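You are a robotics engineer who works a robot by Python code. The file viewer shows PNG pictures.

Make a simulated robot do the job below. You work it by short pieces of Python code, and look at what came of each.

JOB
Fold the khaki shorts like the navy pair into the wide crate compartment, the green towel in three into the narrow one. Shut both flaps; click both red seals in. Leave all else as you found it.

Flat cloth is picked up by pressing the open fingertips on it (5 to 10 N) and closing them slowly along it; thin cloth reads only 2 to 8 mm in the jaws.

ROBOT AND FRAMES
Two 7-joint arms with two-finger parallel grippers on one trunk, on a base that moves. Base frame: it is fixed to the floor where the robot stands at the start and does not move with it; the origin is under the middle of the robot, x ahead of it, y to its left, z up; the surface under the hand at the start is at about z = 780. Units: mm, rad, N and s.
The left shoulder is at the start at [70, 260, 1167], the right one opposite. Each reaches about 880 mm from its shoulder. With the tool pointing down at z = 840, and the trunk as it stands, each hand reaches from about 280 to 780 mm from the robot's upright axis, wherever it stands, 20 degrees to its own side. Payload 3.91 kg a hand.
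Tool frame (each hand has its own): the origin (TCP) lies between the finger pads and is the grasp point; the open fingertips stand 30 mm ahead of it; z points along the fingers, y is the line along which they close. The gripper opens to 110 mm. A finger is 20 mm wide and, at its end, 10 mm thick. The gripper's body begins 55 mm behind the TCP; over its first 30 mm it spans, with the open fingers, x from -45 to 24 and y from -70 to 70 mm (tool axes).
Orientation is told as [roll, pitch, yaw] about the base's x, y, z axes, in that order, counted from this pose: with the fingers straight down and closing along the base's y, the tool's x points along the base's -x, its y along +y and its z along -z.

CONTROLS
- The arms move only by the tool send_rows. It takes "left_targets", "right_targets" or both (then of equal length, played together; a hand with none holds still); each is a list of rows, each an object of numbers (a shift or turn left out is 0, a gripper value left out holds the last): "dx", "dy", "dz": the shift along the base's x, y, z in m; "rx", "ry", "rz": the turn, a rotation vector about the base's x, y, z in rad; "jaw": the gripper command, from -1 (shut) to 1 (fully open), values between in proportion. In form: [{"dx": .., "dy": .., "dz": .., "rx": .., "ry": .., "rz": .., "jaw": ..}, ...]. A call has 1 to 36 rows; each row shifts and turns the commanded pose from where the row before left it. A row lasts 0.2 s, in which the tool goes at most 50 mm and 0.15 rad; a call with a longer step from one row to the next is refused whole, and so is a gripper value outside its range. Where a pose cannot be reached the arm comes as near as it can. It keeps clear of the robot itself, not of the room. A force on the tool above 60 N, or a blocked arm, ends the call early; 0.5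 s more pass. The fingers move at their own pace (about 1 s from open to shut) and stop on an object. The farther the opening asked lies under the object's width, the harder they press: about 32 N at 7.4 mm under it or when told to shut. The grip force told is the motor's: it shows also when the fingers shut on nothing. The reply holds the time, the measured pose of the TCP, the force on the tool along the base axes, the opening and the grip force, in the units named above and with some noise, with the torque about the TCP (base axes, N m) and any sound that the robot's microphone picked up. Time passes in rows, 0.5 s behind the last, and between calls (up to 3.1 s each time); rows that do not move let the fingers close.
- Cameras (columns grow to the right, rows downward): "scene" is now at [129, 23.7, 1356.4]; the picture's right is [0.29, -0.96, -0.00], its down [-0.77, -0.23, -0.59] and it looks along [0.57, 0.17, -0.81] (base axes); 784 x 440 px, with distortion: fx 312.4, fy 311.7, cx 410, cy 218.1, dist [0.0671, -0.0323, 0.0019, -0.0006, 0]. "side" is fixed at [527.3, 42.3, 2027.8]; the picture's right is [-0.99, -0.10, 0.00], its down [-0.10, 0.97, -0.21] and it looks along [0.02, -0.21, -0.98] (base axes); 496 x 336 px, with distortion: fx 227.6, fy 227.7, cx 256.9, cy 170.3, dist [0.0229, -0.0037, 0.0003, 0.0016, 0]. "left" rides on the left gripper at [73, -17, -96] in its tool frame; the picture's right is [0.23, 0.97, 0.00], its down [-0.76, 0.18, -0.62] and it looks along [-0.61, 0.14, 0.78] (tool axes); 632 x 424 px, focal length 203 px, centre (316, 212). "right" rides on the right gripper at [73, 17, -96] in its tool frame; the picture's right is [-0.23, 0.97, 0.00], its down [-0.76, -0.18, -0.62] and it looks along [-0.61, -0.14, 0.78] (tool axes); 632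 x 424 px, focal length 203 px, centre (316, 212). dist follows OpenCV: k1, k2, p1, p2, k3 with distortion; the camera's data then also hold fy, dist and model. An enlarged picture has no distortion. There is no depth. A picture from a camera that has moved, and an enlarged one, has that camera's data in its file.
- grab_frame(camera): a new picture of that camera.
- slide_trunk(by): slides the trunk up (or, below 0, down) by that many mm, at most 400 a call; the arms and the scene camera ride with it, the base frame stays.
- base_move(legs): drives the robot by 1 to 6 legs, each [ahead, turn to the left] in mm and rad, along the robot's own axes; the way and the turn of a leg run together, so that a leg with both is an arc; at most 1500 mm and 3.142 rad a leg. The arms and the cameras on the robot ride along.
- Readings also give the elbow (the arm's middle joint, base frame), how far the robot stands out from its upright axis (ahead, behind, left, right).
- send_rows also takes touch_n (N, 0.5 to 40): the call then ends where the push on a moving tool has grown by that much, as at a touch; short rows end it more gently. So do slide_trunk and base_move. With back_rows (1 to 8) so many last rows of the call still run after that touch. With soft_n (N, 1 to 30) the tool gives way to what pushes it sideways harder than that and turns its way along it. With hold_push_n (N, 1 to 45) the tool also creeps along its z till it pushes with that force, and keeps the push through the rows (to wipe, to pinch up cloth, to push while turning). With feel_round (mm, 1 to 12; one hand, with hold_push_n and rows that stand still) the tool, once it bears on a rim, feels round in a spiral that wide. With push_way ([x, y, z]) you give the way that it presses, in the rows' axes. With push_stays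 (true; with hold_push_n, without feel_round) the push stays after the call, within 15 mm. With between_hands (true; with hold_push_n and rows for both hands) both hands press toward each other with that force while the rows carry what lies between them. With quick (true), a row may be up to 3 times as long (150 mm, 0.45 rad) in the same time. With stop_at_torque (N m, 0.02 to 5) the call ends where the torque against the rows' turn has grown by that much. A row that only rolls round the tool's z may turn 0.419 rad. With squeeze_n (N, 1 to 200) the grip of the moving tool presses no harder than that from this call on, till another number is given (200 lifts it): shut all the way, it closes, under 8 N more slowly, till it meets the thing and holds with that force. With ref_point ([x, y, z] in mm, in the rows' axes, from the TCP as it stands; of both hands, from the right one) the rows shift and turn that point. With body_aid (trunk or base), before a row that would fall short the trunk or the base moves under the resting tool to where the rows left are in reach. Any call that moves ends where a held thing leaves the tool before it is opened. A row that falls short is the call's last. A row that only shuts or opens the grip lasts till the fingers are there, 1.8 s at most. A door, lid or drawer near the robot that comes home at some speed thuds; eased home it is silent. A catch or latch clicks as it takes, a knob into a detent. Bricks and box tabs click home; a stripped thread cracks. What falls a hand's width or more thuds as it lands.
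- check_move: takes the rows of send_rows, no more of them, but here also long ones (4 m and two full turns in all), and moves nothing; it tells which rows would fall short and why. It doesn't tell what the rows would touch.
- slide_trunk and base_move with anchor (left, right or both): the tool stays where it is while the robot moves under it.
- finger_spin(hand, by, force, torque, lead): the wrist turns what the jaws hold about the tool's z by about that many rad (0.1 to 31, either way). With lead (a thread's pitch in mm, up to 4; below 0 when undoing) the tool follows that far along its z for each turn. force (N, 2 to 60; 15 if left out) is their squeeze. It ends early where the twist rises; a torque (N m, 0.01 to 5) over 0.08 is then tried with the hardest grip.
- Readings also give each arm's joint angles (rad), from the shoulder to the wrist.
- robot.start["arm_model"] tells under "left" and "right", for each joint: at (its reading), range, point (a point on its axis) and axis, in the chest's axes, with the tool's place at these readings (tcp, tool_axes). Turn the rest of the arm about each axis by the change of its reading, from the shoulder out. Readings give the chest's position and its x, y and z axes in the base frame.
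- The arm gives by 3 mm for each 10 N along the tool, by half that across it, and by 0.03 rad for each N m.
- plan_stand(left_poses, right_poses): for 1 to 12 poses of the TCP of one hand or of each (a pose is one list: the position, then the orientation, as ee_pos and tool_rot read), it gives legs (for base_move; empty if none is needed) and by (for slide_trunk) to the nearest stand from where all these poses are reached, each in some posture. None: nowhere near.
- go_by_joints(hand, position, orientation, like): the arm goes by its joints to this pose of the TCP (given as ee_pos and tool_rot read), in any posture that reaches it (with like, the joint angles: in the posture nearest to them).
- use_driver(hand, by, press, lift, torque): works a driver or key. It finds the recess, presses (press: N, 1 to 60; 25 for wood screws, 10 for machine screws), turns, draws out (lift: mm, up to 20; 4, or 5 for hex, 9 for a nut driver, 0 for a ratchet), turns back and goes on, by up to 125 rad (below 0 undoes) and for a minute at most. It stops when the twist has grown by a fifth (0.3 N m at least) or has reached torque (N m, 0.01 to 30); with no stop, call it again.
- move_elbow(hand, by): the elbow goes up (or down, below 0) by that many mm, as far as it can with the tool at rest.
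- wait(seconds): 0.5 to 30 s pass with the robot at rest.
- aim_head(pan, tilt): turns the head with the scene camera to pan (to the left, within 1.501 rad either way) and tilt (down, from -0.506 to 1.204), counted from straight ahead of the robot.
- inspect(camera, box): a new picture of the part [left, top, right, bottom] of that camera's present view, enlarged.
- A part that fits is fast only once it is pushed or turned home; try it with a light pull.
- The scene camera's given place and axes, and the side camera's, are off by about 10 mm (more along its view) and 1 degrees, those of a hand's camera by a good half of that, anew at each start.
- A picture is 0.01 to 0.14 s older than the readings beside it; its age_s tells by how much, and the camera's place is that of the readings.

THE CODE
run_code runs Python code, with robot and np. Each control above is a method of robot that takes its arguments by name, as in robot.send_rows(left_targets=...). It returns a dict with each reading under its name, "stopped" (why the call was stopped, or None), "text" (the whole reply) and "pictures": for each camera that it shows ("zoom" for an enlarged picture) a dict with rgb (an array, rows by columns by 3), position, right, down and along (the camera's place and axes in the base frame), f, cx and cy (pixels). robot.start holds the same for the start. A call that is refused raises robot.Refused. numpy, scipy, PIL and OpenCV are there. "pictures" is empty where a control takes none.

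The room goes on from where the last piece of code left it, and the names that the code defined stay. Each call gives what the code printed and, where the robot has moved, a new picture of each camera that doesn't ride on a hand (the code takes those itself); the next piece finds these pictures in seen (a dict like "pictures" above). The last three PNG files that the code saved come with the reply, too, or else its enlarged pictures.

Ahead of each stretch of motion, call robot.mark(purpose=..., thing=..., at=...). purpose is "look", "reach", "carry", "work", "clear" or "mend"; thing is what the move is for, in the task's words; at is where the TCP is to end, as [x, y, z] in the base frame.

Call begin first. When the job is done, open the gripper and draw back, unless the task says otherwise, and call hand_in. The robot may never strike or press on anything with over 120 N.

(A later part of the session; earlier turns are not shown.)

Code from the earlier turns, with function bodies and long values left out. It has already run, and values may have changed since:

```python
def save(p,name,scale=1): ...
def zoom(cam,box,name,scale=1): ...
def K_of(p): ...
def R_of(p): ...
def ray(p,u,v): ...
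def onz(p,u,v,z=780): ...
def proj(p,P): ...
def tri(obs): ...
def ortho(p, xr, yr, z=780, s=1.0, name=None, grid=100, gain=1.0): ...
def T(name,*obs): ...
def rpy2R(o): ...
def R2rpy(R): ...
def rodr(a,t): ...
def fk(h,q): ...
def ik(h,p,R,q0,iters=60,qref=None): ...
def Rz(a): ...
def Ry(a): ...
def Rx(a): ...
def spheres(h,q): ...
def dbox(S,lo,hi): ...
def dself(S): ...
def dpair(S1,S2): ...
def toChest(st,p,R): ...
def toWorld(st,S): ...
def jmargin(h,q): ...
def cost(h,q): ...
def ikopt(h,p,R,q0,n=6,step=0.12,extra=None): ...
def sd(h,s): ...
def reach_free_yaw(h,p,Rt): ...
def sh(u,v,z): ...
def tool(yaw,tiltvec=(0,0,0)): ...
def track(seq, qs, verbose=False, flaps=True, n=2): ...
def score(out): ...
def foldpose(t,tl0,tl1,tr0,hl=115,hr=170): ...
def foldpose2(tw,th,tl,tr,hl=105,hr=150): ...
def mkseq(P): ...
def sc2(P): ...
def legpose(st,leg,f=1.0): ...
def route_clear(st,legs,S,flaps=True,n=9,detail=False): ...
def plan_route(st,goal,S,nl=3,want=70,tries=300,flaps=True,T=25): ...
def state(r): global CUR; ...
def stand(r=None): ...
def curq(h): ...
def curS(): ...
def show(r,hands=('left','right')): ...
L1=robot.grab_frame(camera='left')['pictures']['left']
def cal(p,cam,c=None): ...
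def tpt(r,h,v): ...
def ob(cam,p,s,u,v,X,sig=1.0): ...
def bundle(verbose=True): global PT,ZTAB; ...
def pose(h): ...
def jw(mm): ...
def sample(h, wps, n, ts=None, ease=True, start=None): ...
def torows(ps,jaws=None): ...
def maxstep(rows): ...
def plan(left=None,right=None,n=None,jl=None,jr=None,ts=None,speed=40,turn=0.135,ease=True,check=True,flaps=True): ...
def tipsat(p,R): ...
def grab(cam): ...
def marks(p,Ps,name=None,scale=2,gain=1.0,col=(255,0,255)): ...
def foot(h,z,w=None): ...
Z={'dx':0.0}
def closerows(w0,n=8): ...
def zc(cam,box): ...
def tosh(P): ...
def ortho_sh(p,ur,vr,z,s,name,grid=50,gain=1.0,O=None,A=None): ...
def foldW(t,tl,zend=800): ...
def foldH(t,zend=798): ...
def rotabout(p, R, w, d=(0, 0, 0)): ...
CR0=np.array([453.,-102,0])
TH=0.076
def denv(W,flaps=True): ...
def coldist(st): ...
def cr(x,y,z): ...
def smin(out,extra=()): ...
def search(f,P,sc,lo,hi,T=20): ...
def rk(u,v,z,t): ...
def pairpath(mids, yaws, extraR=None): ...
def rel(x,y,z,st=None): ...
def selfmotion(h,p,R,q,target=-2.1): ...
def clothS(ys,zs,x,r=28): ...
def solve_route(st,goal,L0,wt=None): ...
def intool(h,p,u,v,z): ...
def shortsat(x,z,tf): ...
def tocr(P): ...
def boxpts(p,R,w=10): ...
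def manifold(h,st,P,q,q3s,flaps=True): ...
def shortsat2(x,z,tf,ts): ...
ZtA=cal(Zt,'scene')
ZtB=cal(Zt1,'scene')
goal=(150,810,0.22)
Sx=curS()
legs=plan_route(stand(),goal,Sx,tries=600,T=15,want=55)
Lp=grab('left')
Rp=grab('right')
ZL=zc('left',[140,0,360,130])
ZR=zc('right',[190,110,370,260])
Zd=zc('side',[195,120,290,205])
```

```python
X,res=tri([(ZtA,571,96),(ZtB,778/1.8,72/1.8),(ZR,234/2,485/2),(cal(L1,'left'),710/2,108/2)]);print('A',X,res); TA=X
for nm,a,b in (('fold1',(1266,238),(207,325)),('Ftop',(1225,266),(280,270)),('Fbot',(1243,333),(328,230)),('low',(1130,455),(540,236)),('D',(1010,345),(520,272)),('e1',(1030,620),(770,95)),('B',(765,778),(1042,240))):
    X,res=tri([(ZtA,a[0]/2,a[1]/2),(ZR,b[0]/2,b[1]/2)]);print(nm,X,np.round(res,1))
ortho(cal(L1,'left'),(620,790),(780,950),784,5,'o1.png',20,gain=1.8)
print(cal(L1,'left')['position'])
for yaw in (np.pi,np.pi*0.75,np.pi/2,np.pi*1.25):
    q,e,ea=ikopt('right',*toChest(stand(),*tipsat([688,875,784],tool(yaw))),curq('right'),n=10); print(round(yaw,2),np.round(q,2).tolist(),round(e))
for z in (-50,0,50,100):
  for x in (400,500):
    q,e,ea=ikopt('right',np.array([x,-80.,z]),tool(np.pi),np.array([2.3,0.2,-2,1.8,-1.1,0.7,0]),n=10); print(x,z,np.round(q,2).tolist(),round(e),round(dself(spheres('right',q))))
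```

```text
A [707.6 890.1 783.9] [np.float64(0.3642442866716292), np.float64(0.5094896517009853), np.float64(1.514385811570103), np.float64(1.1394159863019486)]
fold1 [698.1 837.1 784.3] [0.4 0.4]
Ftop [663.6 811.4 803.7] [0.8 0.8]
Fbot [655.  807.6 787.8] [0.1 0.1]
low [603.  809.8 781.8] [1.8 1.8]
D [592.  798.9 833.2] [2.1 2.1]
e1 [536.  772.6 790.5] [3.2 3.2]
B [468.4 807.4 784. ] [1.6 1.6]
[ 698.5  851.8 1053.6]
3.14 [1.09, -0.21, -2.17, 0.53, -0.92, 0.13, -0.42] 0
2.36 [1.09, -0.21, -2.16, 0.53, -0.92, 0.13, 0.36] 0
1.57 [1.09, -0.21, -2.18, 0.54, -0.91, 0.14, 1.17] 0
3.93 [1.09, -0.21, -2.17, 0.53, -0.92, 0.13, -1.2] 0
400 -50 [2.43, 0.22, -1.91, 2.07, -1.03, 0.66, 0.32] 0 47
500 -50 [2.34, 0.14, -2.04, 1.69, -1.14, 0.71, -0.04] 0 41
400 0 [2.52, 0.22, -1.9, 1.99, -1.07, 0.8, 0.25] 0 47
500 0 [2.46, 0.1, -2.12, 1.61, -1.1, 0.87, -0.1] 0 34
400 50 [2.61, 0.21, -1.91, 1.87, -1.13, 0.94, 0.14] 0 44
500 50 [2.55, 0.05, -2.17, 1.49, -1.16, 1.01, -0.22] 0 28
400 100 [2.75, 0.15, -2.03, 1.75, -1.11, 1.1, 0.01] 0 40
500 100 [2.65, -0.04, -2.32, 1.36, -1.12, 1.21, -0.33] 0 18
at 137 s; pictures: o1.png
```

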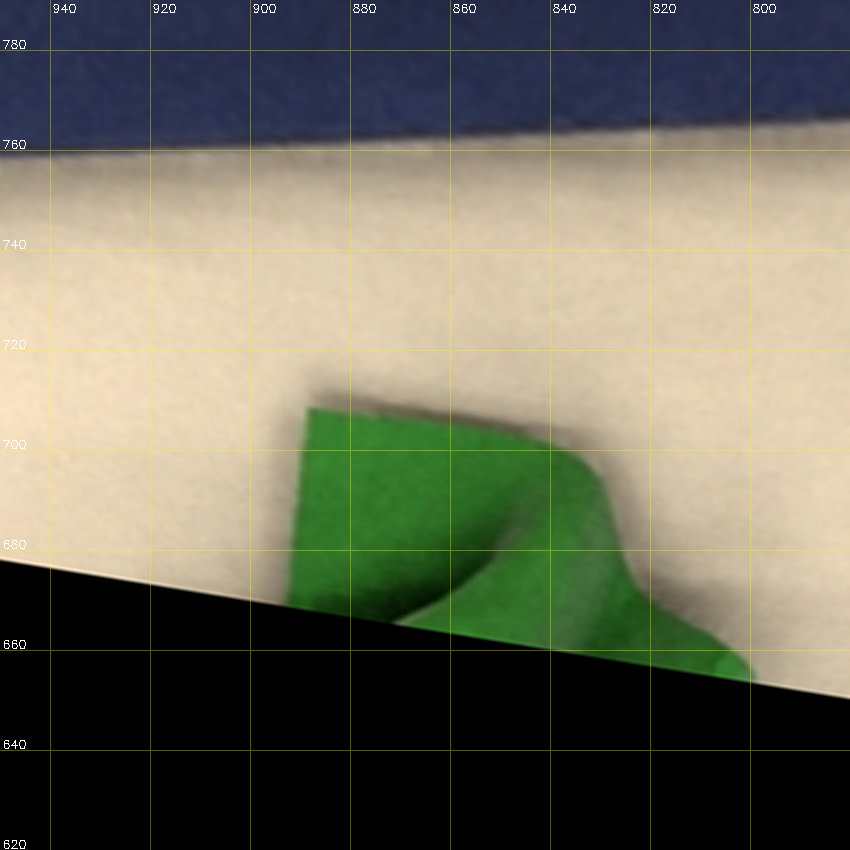

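```python
YA=np.pi-0.135
ex=np.array([np.cos(-0.135),np.sin(-0.135),0]);ey=np.array([-np.sin(-0.135),np.cos(-0.135),0])
RA=tool(YA,-ey*0.12-ex*0.05)
print('left finger lower by',(RA@np.array([0,46,0]))[2])
tipA=np.array([694.5,874.5,783])
pr,Rr=pose('right')
b=[((pr+tipA+[0,0,110])/2+[0,0,10],tool(2.45,-ey*0.06)),tipsat(tipA+[0,0,45],RA)]
kw=plan(right=b,ts=[0.55,1],jr=jw(38),turn=0.14,speed=35)
r=show(robot.send_rows(**kw))
Rp=grab('right');marks(Rp,foot('right',784),'r.png',gain=1.4);
ortho(Rp,(620,790),(780,950),784,5,'o1.png',20,gain=1.5);
```

```text
left finger lower by 2.2935271386561396
rows 12 step [28.83, 0.13]  | right err0 jm0.27 self26 table 113 pair 58
  check: every row is in reach
t 140.2 stopped: None stand [148.1, 799.4, 0.223, 1401.1] odo [145.4, 797.2, 0.223]
  left [433.8, 955.4, 1014.7] [0.002, -0.003, 1.826] F [-0.1, 0.3, -0.1] w 33.7 g 0.0 q [1.511, 0.075, -2.053, 2.243, -1.216, -0.34, -0.99]
  right [690.3, 877.3, 857.2] [0.047, 0.121, 3.014] F [-0.2, -0.1, -0.4] w 37.7 g 0.1 q [1.21, -0.145, -2.131, 0.855, -0.997, -0.089, -0.103]
   right joints allow a turn about the tool's z of : [5.411, -3.142]
at 140 s; pictures: scene, side, r.png, o1.png
```

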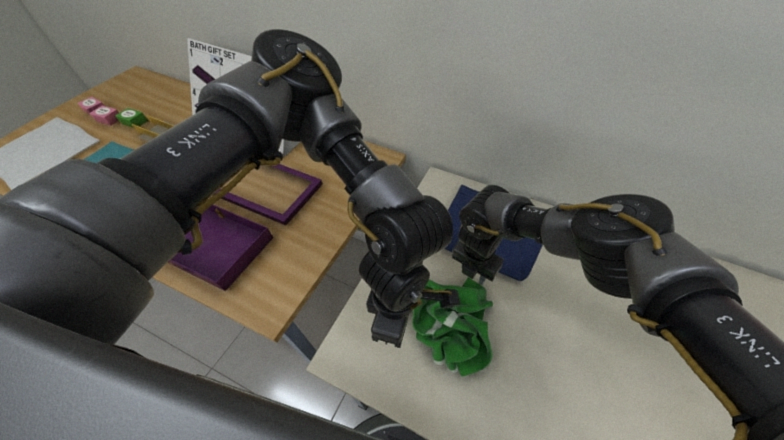

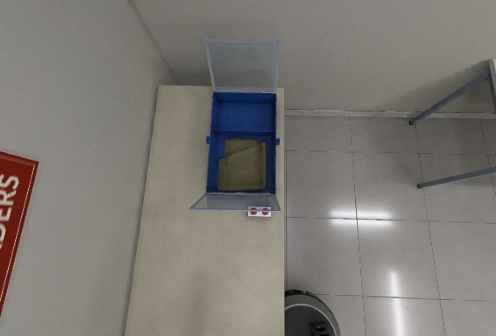

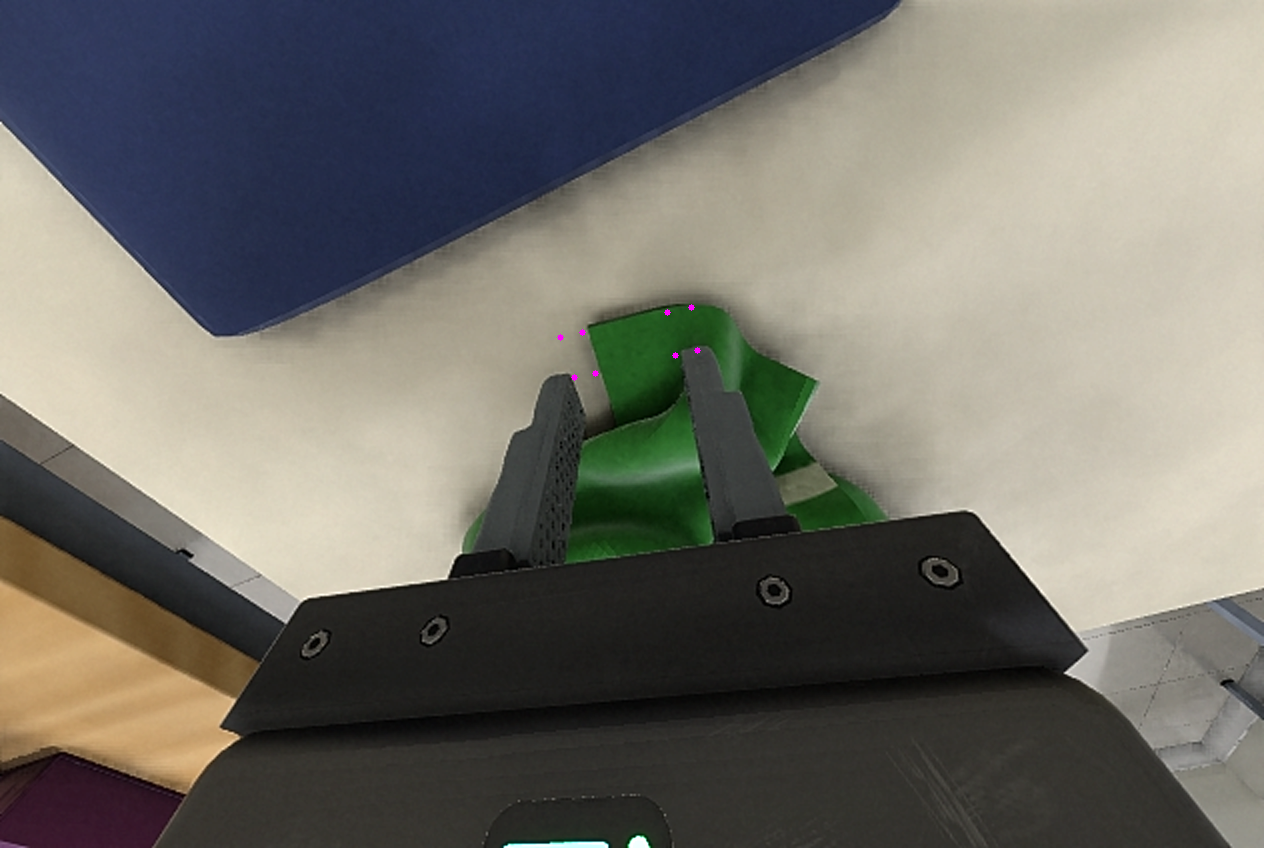

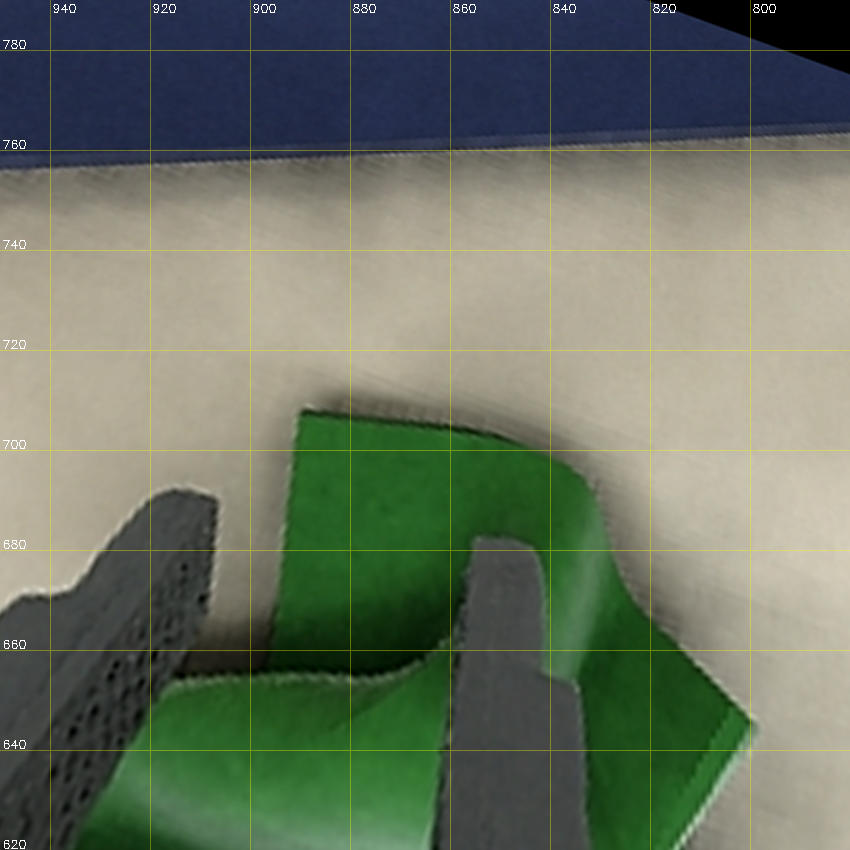

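```python
kw=plan(right=[tipsat([692.5,874.5,791],RA)],n=4)
r=robot.send_rows(**kw);state(r)
r=show(robot.send_rows(right_targets=[Z]*5,hold_push_n=7),('right',)); print(tpt(r,'right',(0,0,30)))
if r['right_force'][2]>4:
    rows=[{'jaw':jw(w)} for w in (33,27,21,15)]+[{'jaw':-1.0}]
    r=show(robot.send_rows(right_targets=rows,hold_push_n=7),('right',))
Zr=zc('right',[250,130,390,240]);marks(Zr,[],'r.png',gain=1.6);
```

```text
rows 4 step [11.2, 0.0]  | right err0 jm0.23 self16 table 76 pair 99
  check: every row is in reach
t 142.8 stopped: None stand [146.6, 798.8, 0.223, 1400.9] odo [145.4, 797.2, 0.223]
  right [690.3, 875.5, 814.3] [0.045, 0.12, 3.004] F [-1.0, -0.8, 6.7] w 37.7 g 0.1 q [1.086, -0.216, -2.147, 0.581, -0.942, -0.047, -0.241]
   left_mean force : [-0.41, 0.22, -0.07]
   right_mean force : [-0.36, -0.52, 2.21]
   right joints allow a turn about the tool's z of : [5.236, -2.967]
[693.7 873.7 784.5]
t 148.9 stopped: None stand [146.9, 798.8, 0.223, 1400.8] odo [145.4, 797.2, 0.223]
  right [691.2, 875.9, 813.9] [0.052, 0.115, 3.002] F [-1.1, -1.1, 7.0] w 5.9 g 5.2 q [1.079, -0.234, -2.152, 0.539, -0.949, -0.023, -0.257]
   left_mean force : [-0.04, -0.03, -0.23]
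   right_mean force : [-0.87, -0.85, 6.92]
   right joints allow a turn about the tool's z of : [5.236, -2.967]
at 149 s; pictures: scene, side, r.png
```

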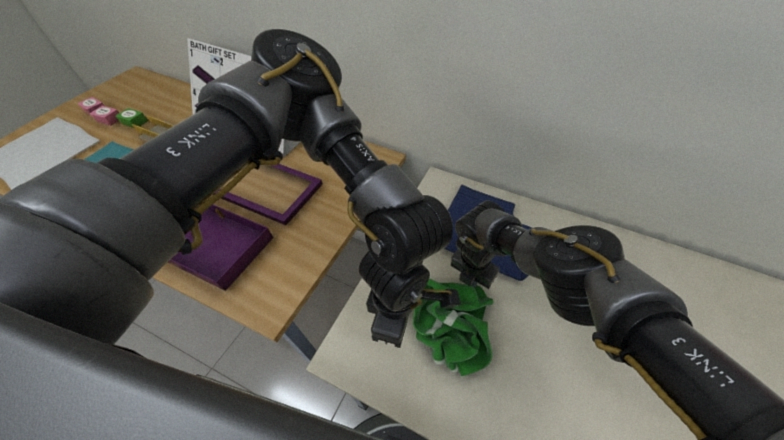

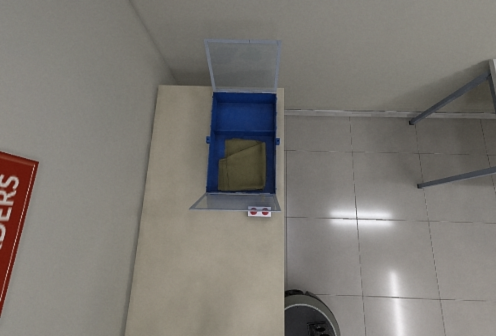

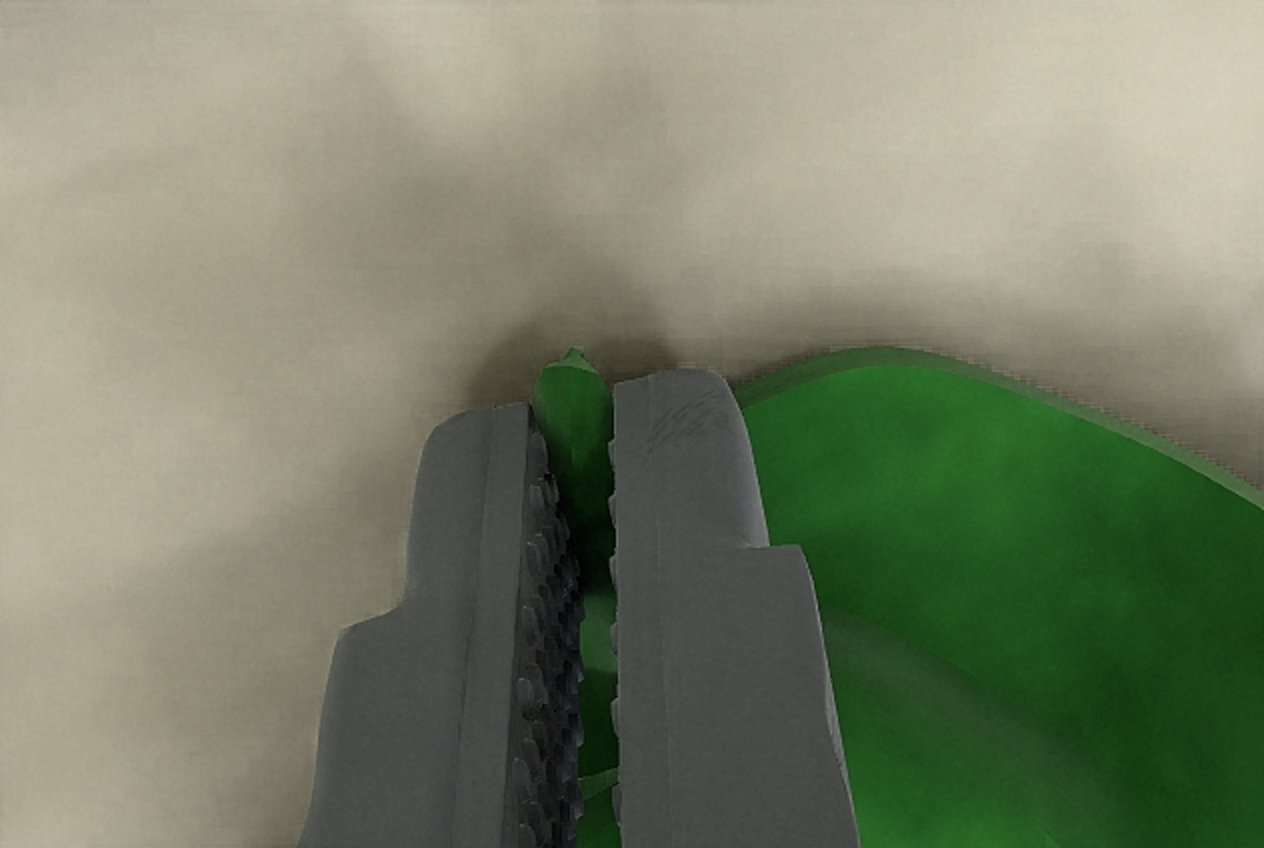

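```python
robot.mark(purpose='work',thing='green towel, lift by a corner to shake it out',at=rel(430,-110,1440).tolist())
r=show(robot.send_rows(right_targets=[{'jaw':-1.0,'dz':0.002},{'dz':0.006},{'dx':-0.004,'dz':0.014},{'dx':-0.008,'dz':0.02},{'dx':-0.008,'dz':0.02}],squeeze_n=30),('right',))
Rp=grab('right');marks(Rp,[],'r.png',gain=1.4);
```

```text
t 150.5 stopped: None stand [148.0, 799.2, 0.223, 1400.8] odo [145.4, 797.2, 0.223]
  right [670.6, 875.4, 873.8] [0.049, 0.119, 3.002] F [-0.5, -0.4, -0.6] w 5.9 g 4.9 q [1.196, -0.077, -1.957, 0.997, -1.115, -0.255, -0.084]
   right joints allow a turn about the tool's z of : [5.585, -3.316]
at 151 s; pictures: scene, side, r.png
```

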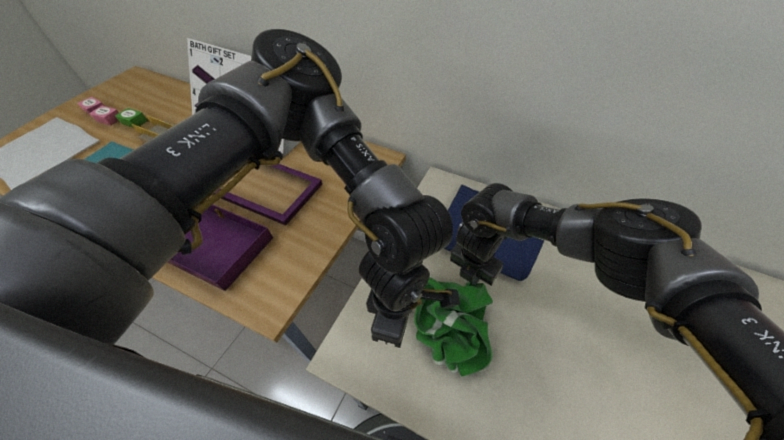

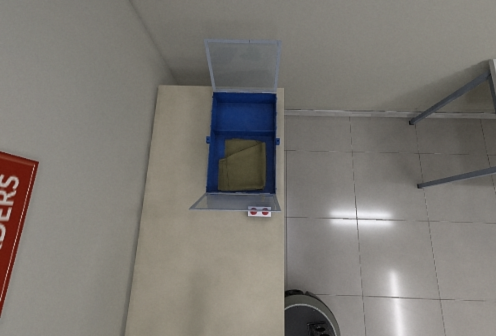

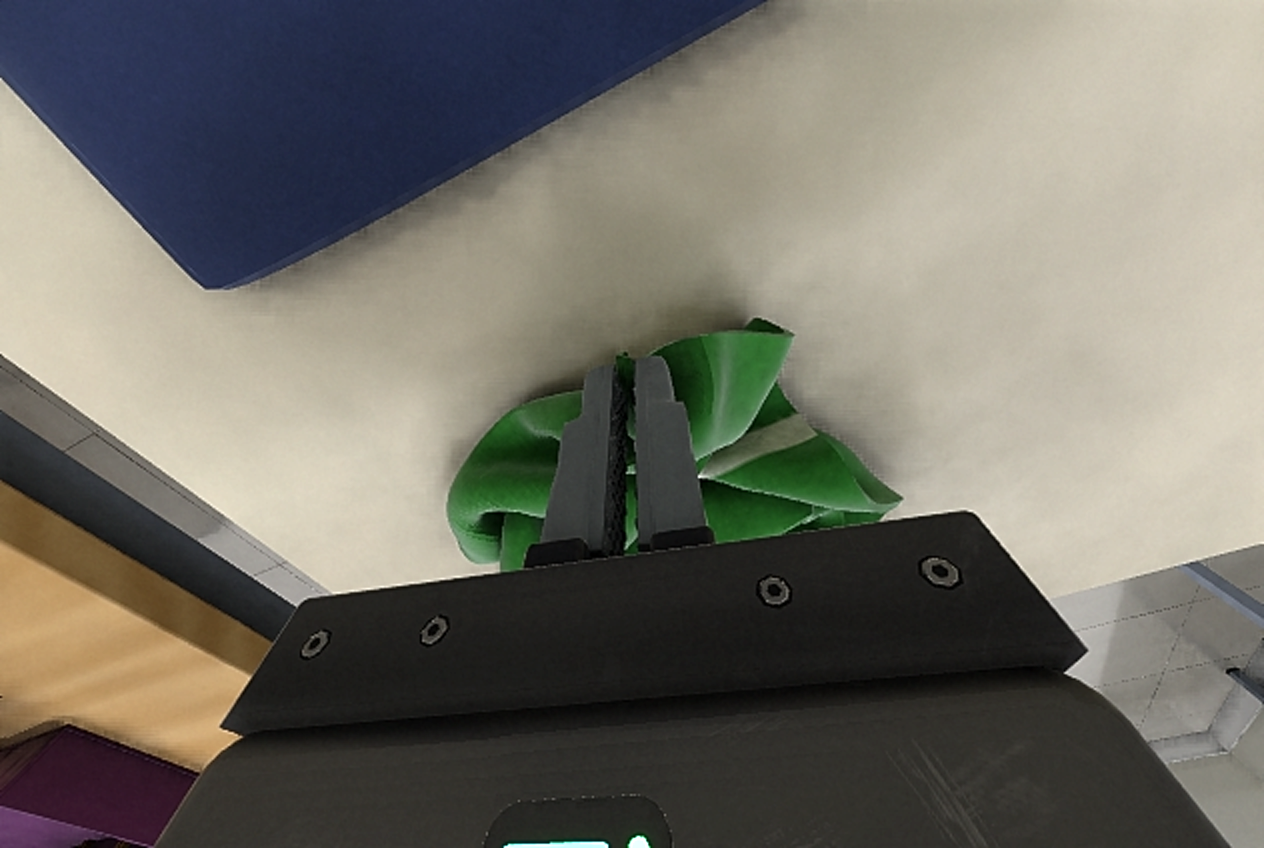

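```python
H0=stand()[2]
def rv(x,y,z=0): return Rz(stand()[2])@np.array([x,y,z],float)
pl,Rl=pose('left');pr,Rr=pose('right')
b=[(rel(480,-50,1020),tool(2.7,-ey*0.06)),(rel(445,-70,1220),tool(2.2)),(rel(440,-80,1420),tool(H0+np.pi/2))]
def side(t,yaw=0): return Rz(yaw)@tool(H0+np.pi/2,-rv(1,0)*t)
a=[(rel(340,170,1040),side(0.45)),(rel(400,215,1090),side(1.0)),(rel(430,215,1120),side(1.5))]
kw=plan(left=a,right=b,n=30,jl=jw(50))
o=track([(stand(),{'left':x,'right':y}) for x,y in zip(a,b)],{h:curq(h) for h in ('left','right')},True,n=4)
```

```text
rows 30 step [28.08, 0.07]  | left err0 jm0.15 self55 table 274 | right err0 jm0.32 self34 table 135 pair 103
  check: every row is in reach
l e0 j4 0.17 self110 table287 q[ 1.5  0.8 -2.1  2.3 -0.7 -0.3 -1.8] | r e0 j5 0.31 self53 table278 q[ 1.6  0.1 -2.   1.7 -1.2 -0.1  0.7] pair 149
l e0 j4 0.44 self132 table306 q[ 1.3  1.1 -1.8  2.1 -0.4  0.3 -2.3] | r e0 j5 0.40 self52 wall419 q[ 2.1  0.2 -2.   2.  -1.1  0.3  1.4] pair 260
l e0 j4 0.68 self130 table295 q[ 1.   1.1 -1.7  1.8  0.   0.8 -2.2] | r e0 j5 0.36 self41 wall413 q[ 2.5  0.2 -2.   1.8 -1.1  0.9  1.6] pair 369
at 151 s; pictures: scene, side
```

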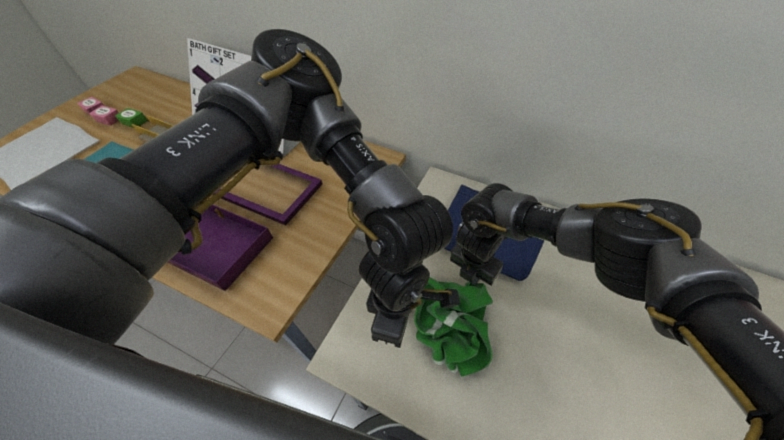

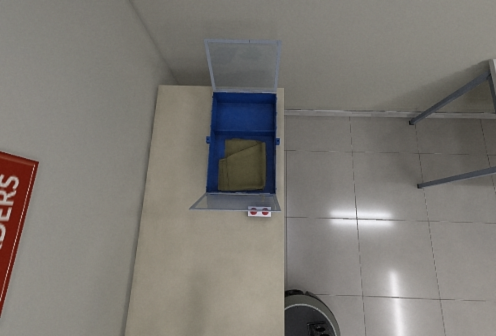

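```python
r=show(robot.send_rows(**kw))
Lp=grab('left');Rp=grab('right')
marks(Lp,[],'l.png',gain=1.5);marks(Rp,[],'r.png',gain=1.3);
```

```text
t 157.6 stopped: None stand [147.7, 799.3, 0.223, 1401.3] odo [145.4, 797.2, 0.223]
  left [519.0, 1103.9, 1120.4] [-0.024, 1.501, 1.768] F [0.4, 0.5, -0.4] w 50.3 g 0.1 q [1.033, 1.108, -1.709, 1.833, 0.007, 0.81, -2.227]
  right [594.3, 819.2, 1419.4] [0.004, 0.002, 1.798] F [-0.7, -0.3, -1.1] w 3.7 g 32.5 q [2.498, 0.182, -1.934, 1.798, -1.18, 0.848, 1.613]
   left joints allow a turn about the tool's z of : [0.873, -5.411]
   right joints allow a turn about the tool's z of : [1.396, -4.887]
at 158 s; pictures: scene, side, l.png, r.png
```

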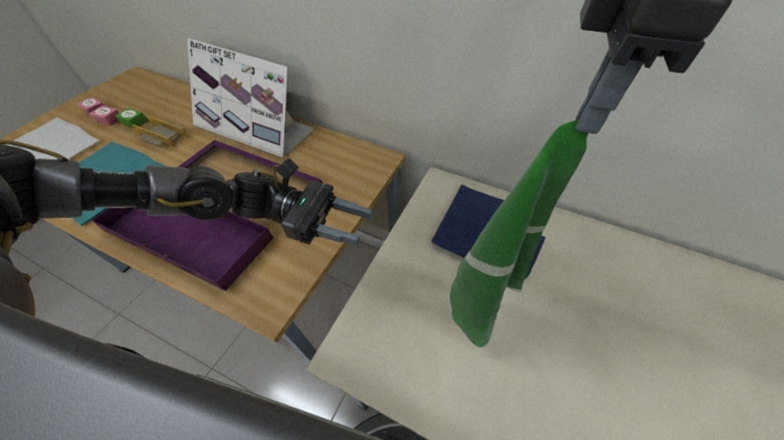

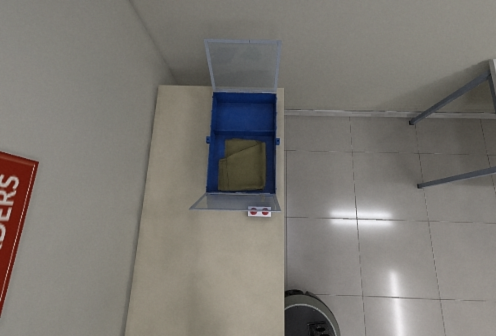

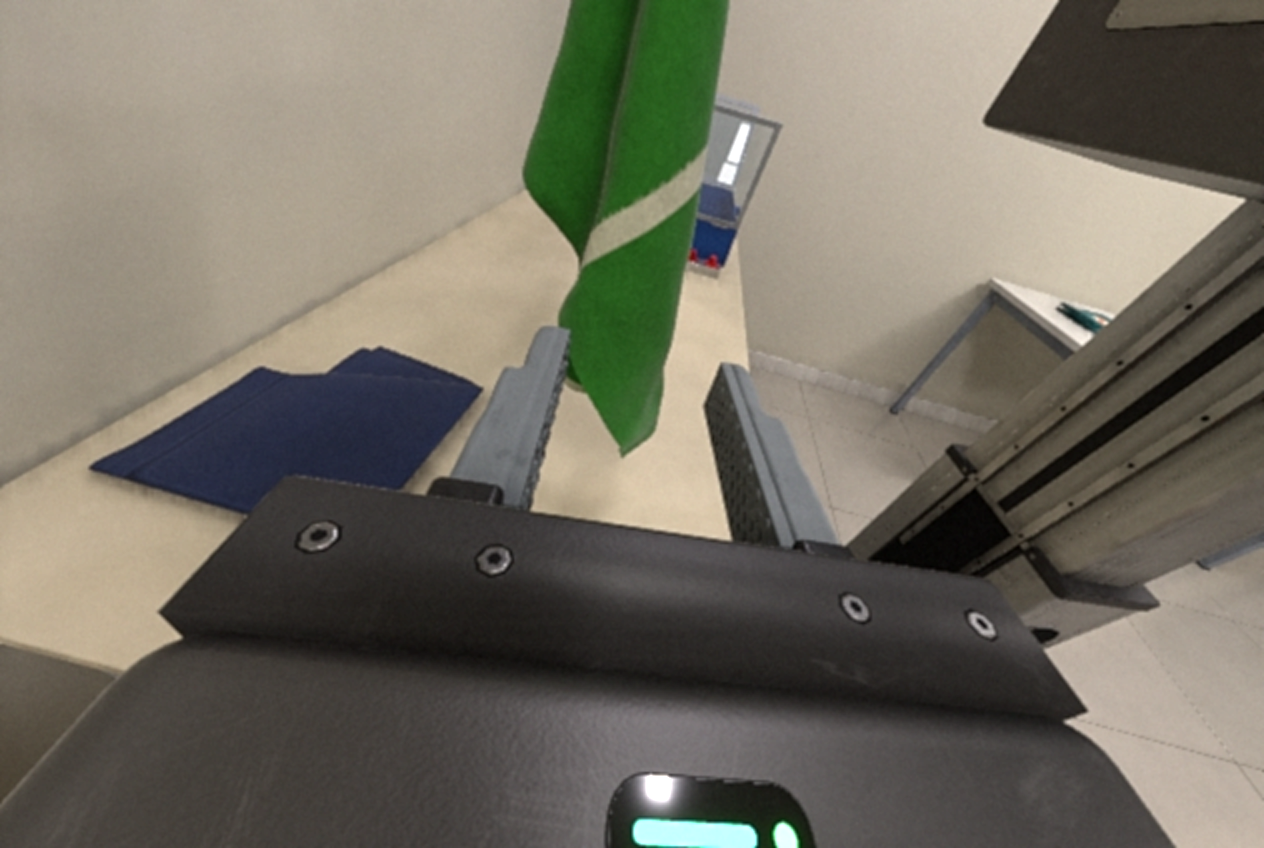

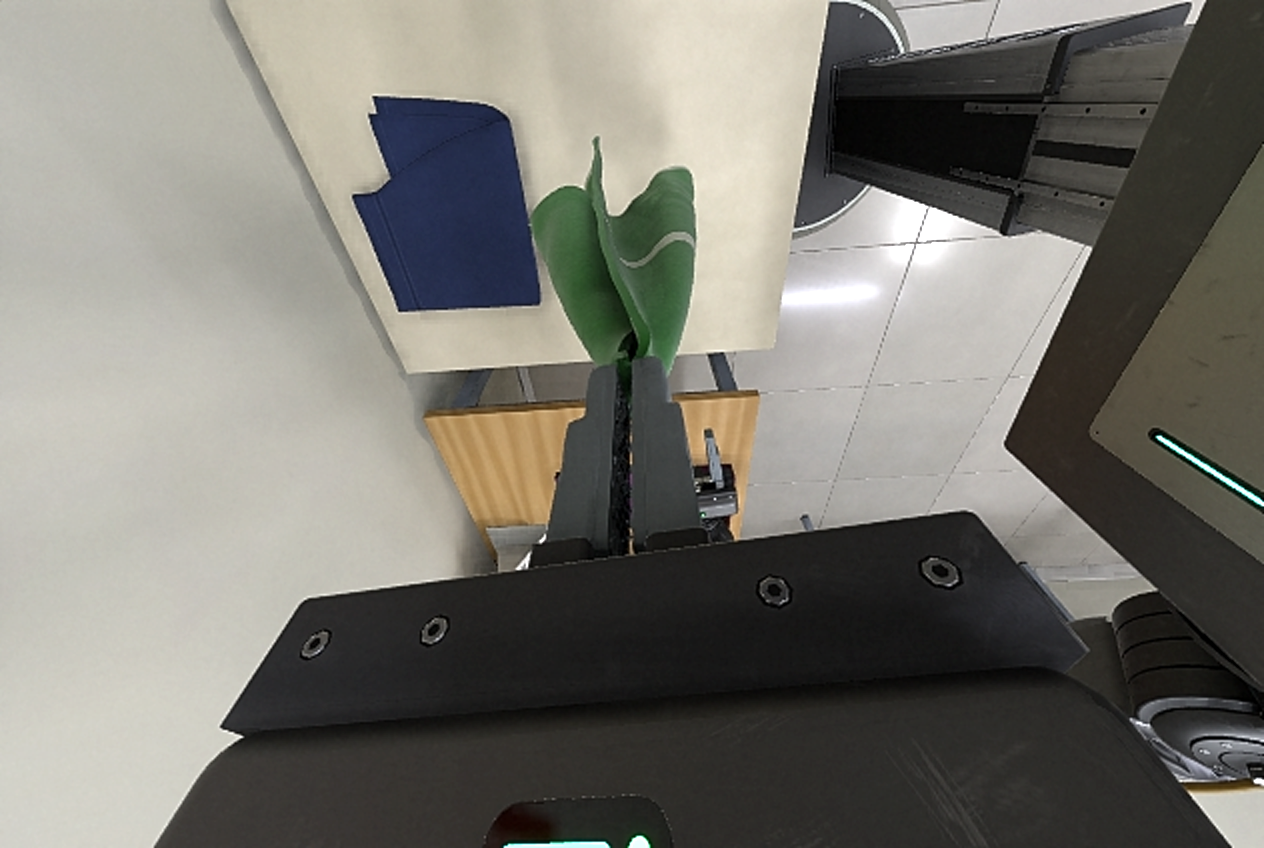

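```python
ZS=zc('scene',[400,100,640,360]);marks(ZS,[],'z1.png',gain=1.7)
ZL=zc('left',[220,0,400,240]);marks(ZL,[],'z2.png',gain=1.6)
ZR=zc('right',[240,55,380,195]);marks(ZR,[],'z3.png',gain=1.6);
```

```text
at 164 s; pictures: z1.png, z2.png, z3.png
```

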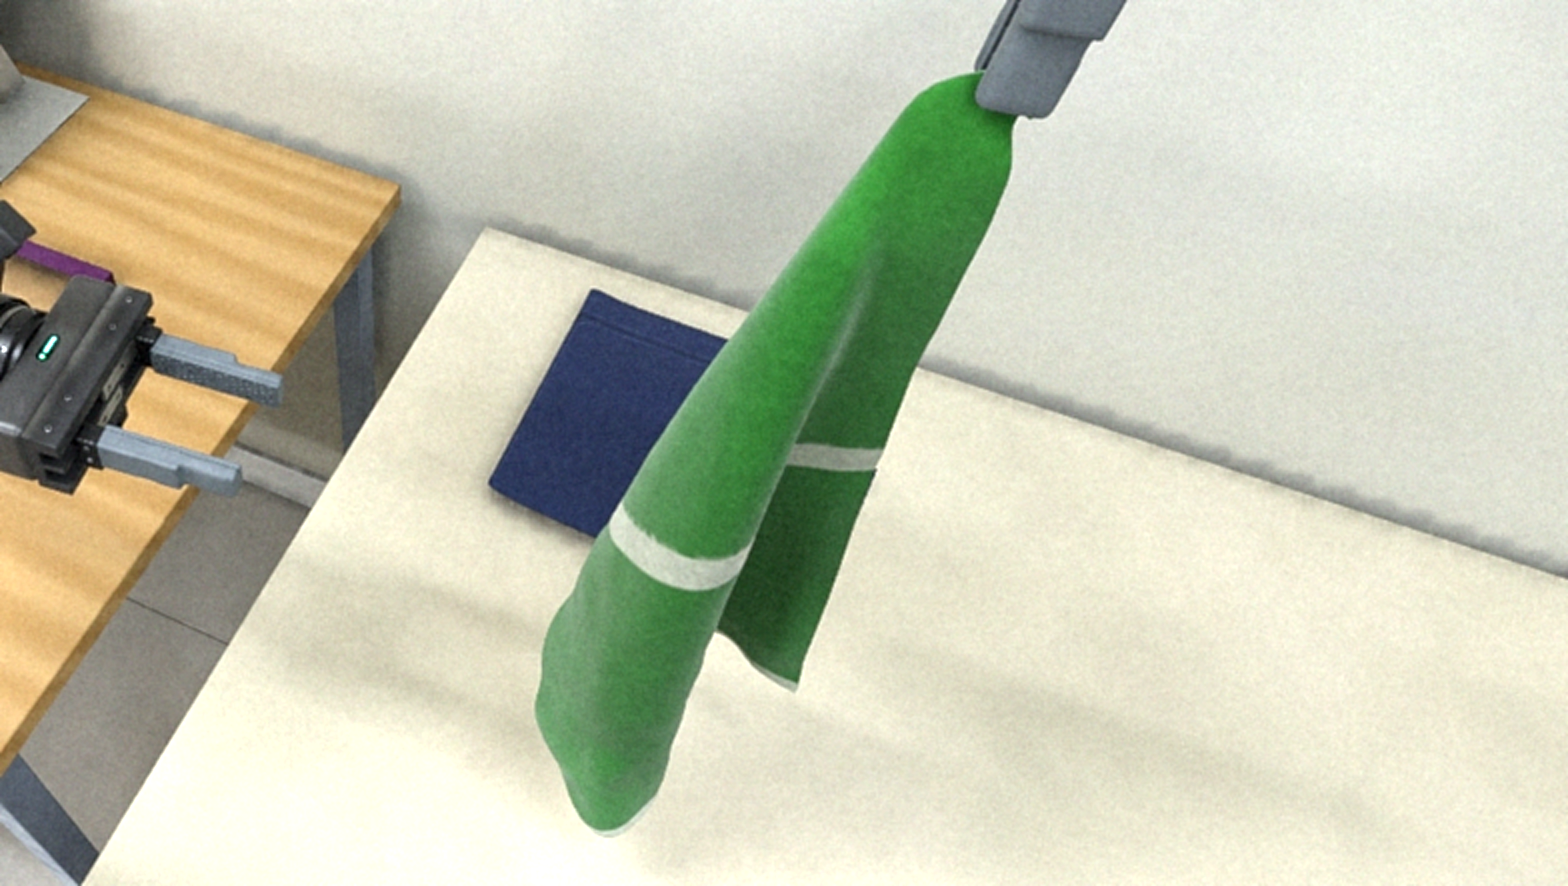

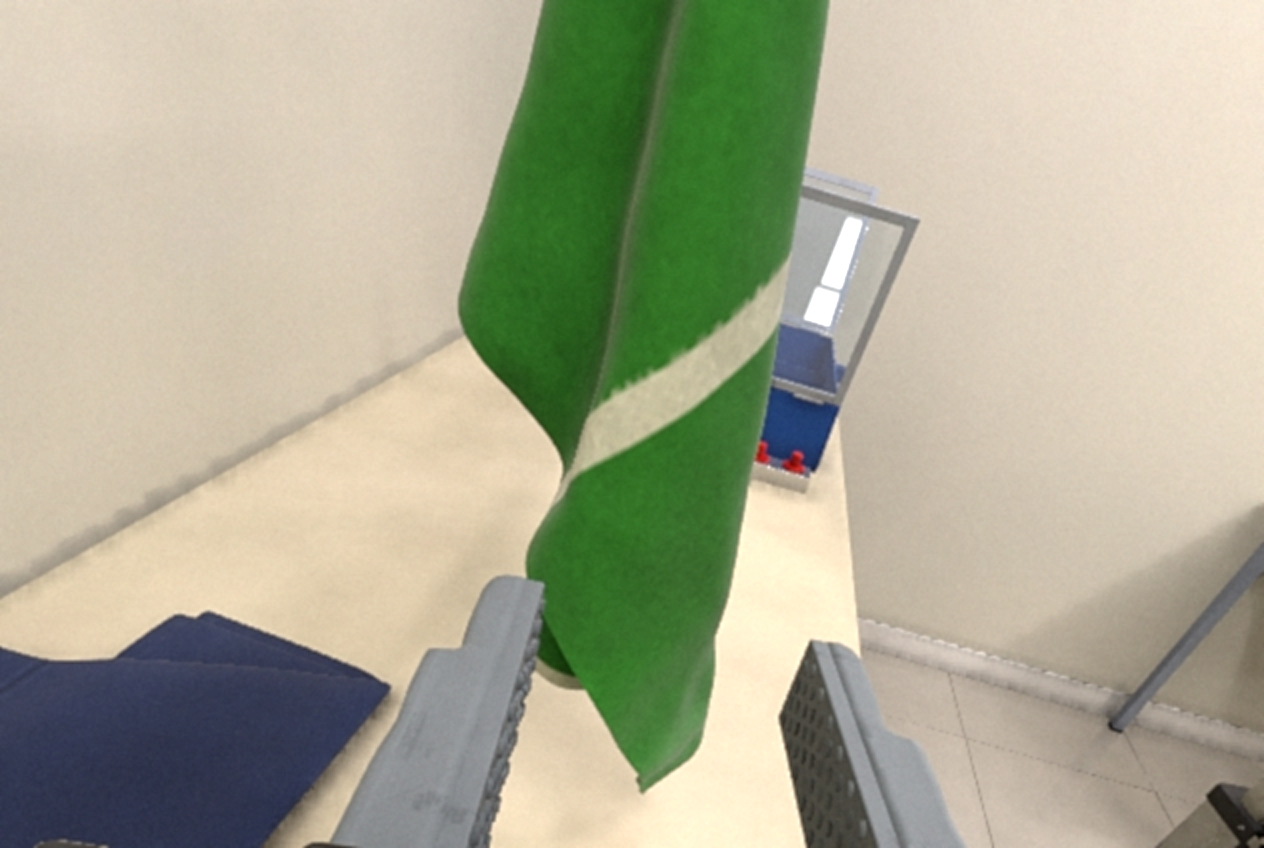

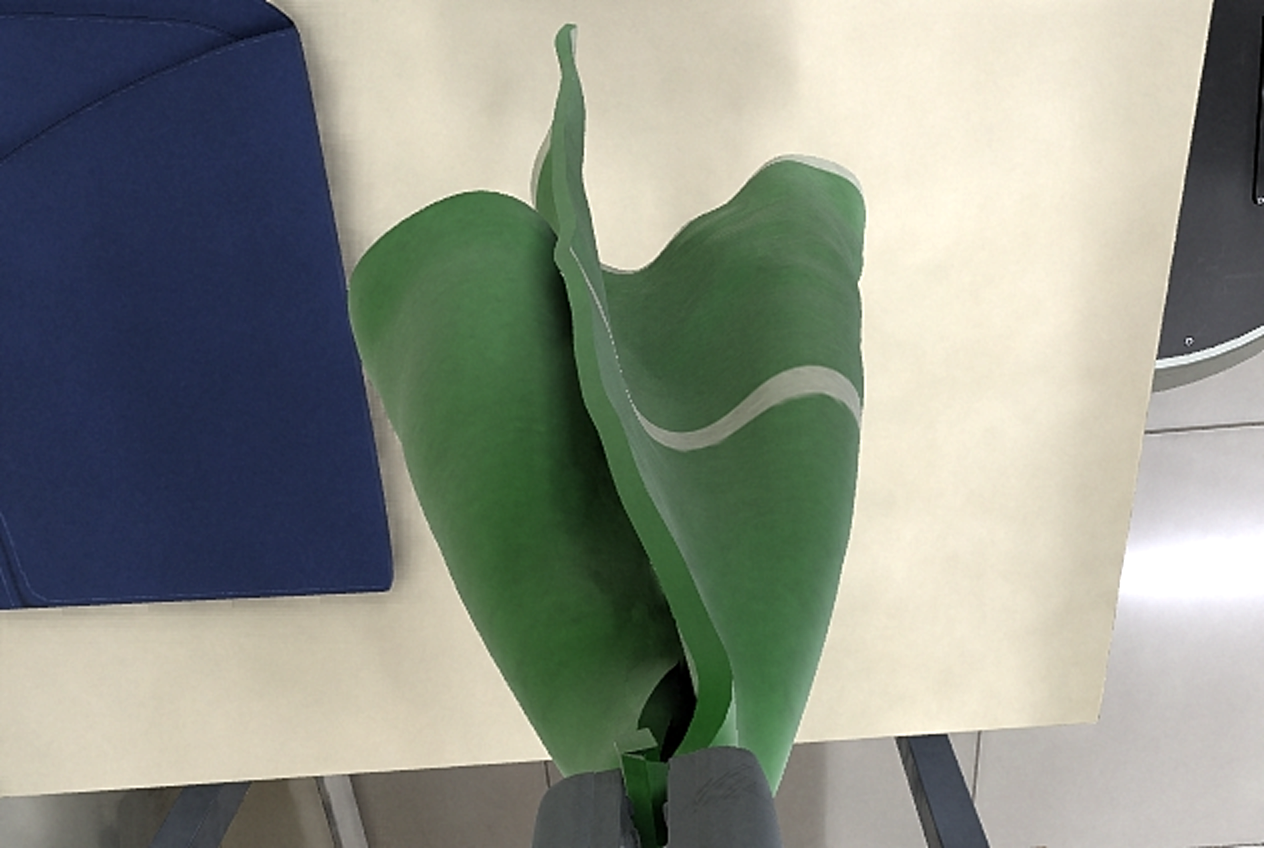

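```python
def torel(P): 
    st=stand(); return Rz(st[2]).T@(np.array(P,float)-np.array([st[0],st[1],0]))
tipR=tpt(CUR,'right',(0,0,30)); print('tip',torel(tipR))
def T2(nm,*o):
    X,res=tri([(p,u/2,v/2) for p,u,v in o]); print(nm,torel(X),np.round(res,1),'from tip %.0f'%np.linalg.norm(X-tipR)); return X
G=T2('G',(ZS,797,688),(ZR,570,25))
T2('stripe on edge',(ZS,877,458),(ZR,572,250))
def curve_tri(p1,c1,p2,c2):
    # for points of curve 1 find crossings with curve 2 along epipolar lines
    c2=np.array(c2,float); t=np.linspace(0,len(c2)-1,200); C=np.c_[np.interp(t,np.arange(len(c2)),c2[:,0]),np.interp(t,np.arange(len(c2)),c2[:,1])]
    for u,v in c1:
        rs=[tri([(p1,u/2,v/2),(p2,a/2,b/2)]) for a,b in C]; e=np.array([r[1][0] for r in rs])
        idx=[i for i in range(len(e)) if e[i]<3 and e[i]<=e[max(i-1,0)] and e[i]<=e[min(i+1,len(e)-1)]]
        print((u,v),[(torel(rs[i][0]).round().tolist(),C[i].round().tolist(),round(np.linalg.norm(rs[i][0]-tipR))) for i in idx])
curve_tri(ZR,[(350,290),(370,245),(420,205),(480,190),(530,207),(555,235)],ZL,[(480,200),(460,310),(480,360),(530,410),(565,460)])
curve_tri(ZL,[(643,792),(570,478)],ZS,[(610,540),(550,630),(537,710),(560,770),(590,825),(620,832),(660,790)])
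for z in (830,850,870): print(z,torel(onz(ZL,643/2,792/2,z)))
```

```text
tip [ 439.8  -79.6 1389.4]
G [ 461.5 -147.4  933.3] [0.5 0.5] from tip 462
stripe on edge [ 455.6 -110.6 1185.4] [1. 1.] from tip 207
(350, 290) [([531.0, -104.0, 1098.0], [461.0, 312.0], 306)]
(370, 245) [([525.0, -112.0, 1081.0], [475.0, 347.0], 321)]
(420, 205) [([510.0, -117.0, 1065.0], [505.0, 385.0], 334)]
(480, 190) [([492.0, -116.0, 1053.0], [534.0, 416.0], 342)]
(530, 207) [([479.0, -107.0, 1044.0], [554.0, 444.0], 349)]
(555, 235) [([474.0, -97.0, 1043.0], [561.0, 455.0], 349)]
(643, 792) [([391.0, -11.0, 882.0], [556.0, 760.0], 515), ([381.0, -68.0, 823.0], [625.0, 827.0], 569)]
(570, 478) []
830 [382.1 -61.7 830. ]
850 [385.7 -42.1 850. ]
870 [389.3 -22.4 870. ]
at 164 s; pictures: none, as the robot has not moved
```

```python
Z1=zc('left',[260,160,350,240]);marks(Z1,[],'z1.png',gain=1.8)
Z2=zc('scene',[450,255,545,355]);marks(Z2,[],'z2.png',gain=1.9)
Z3=zc('right',[275,60,325,125]);marks(Z3,[],'z3.png',gain=1.7);
```

```text
at 165 s; pictures: z1.png, z2.png, z3.png
```

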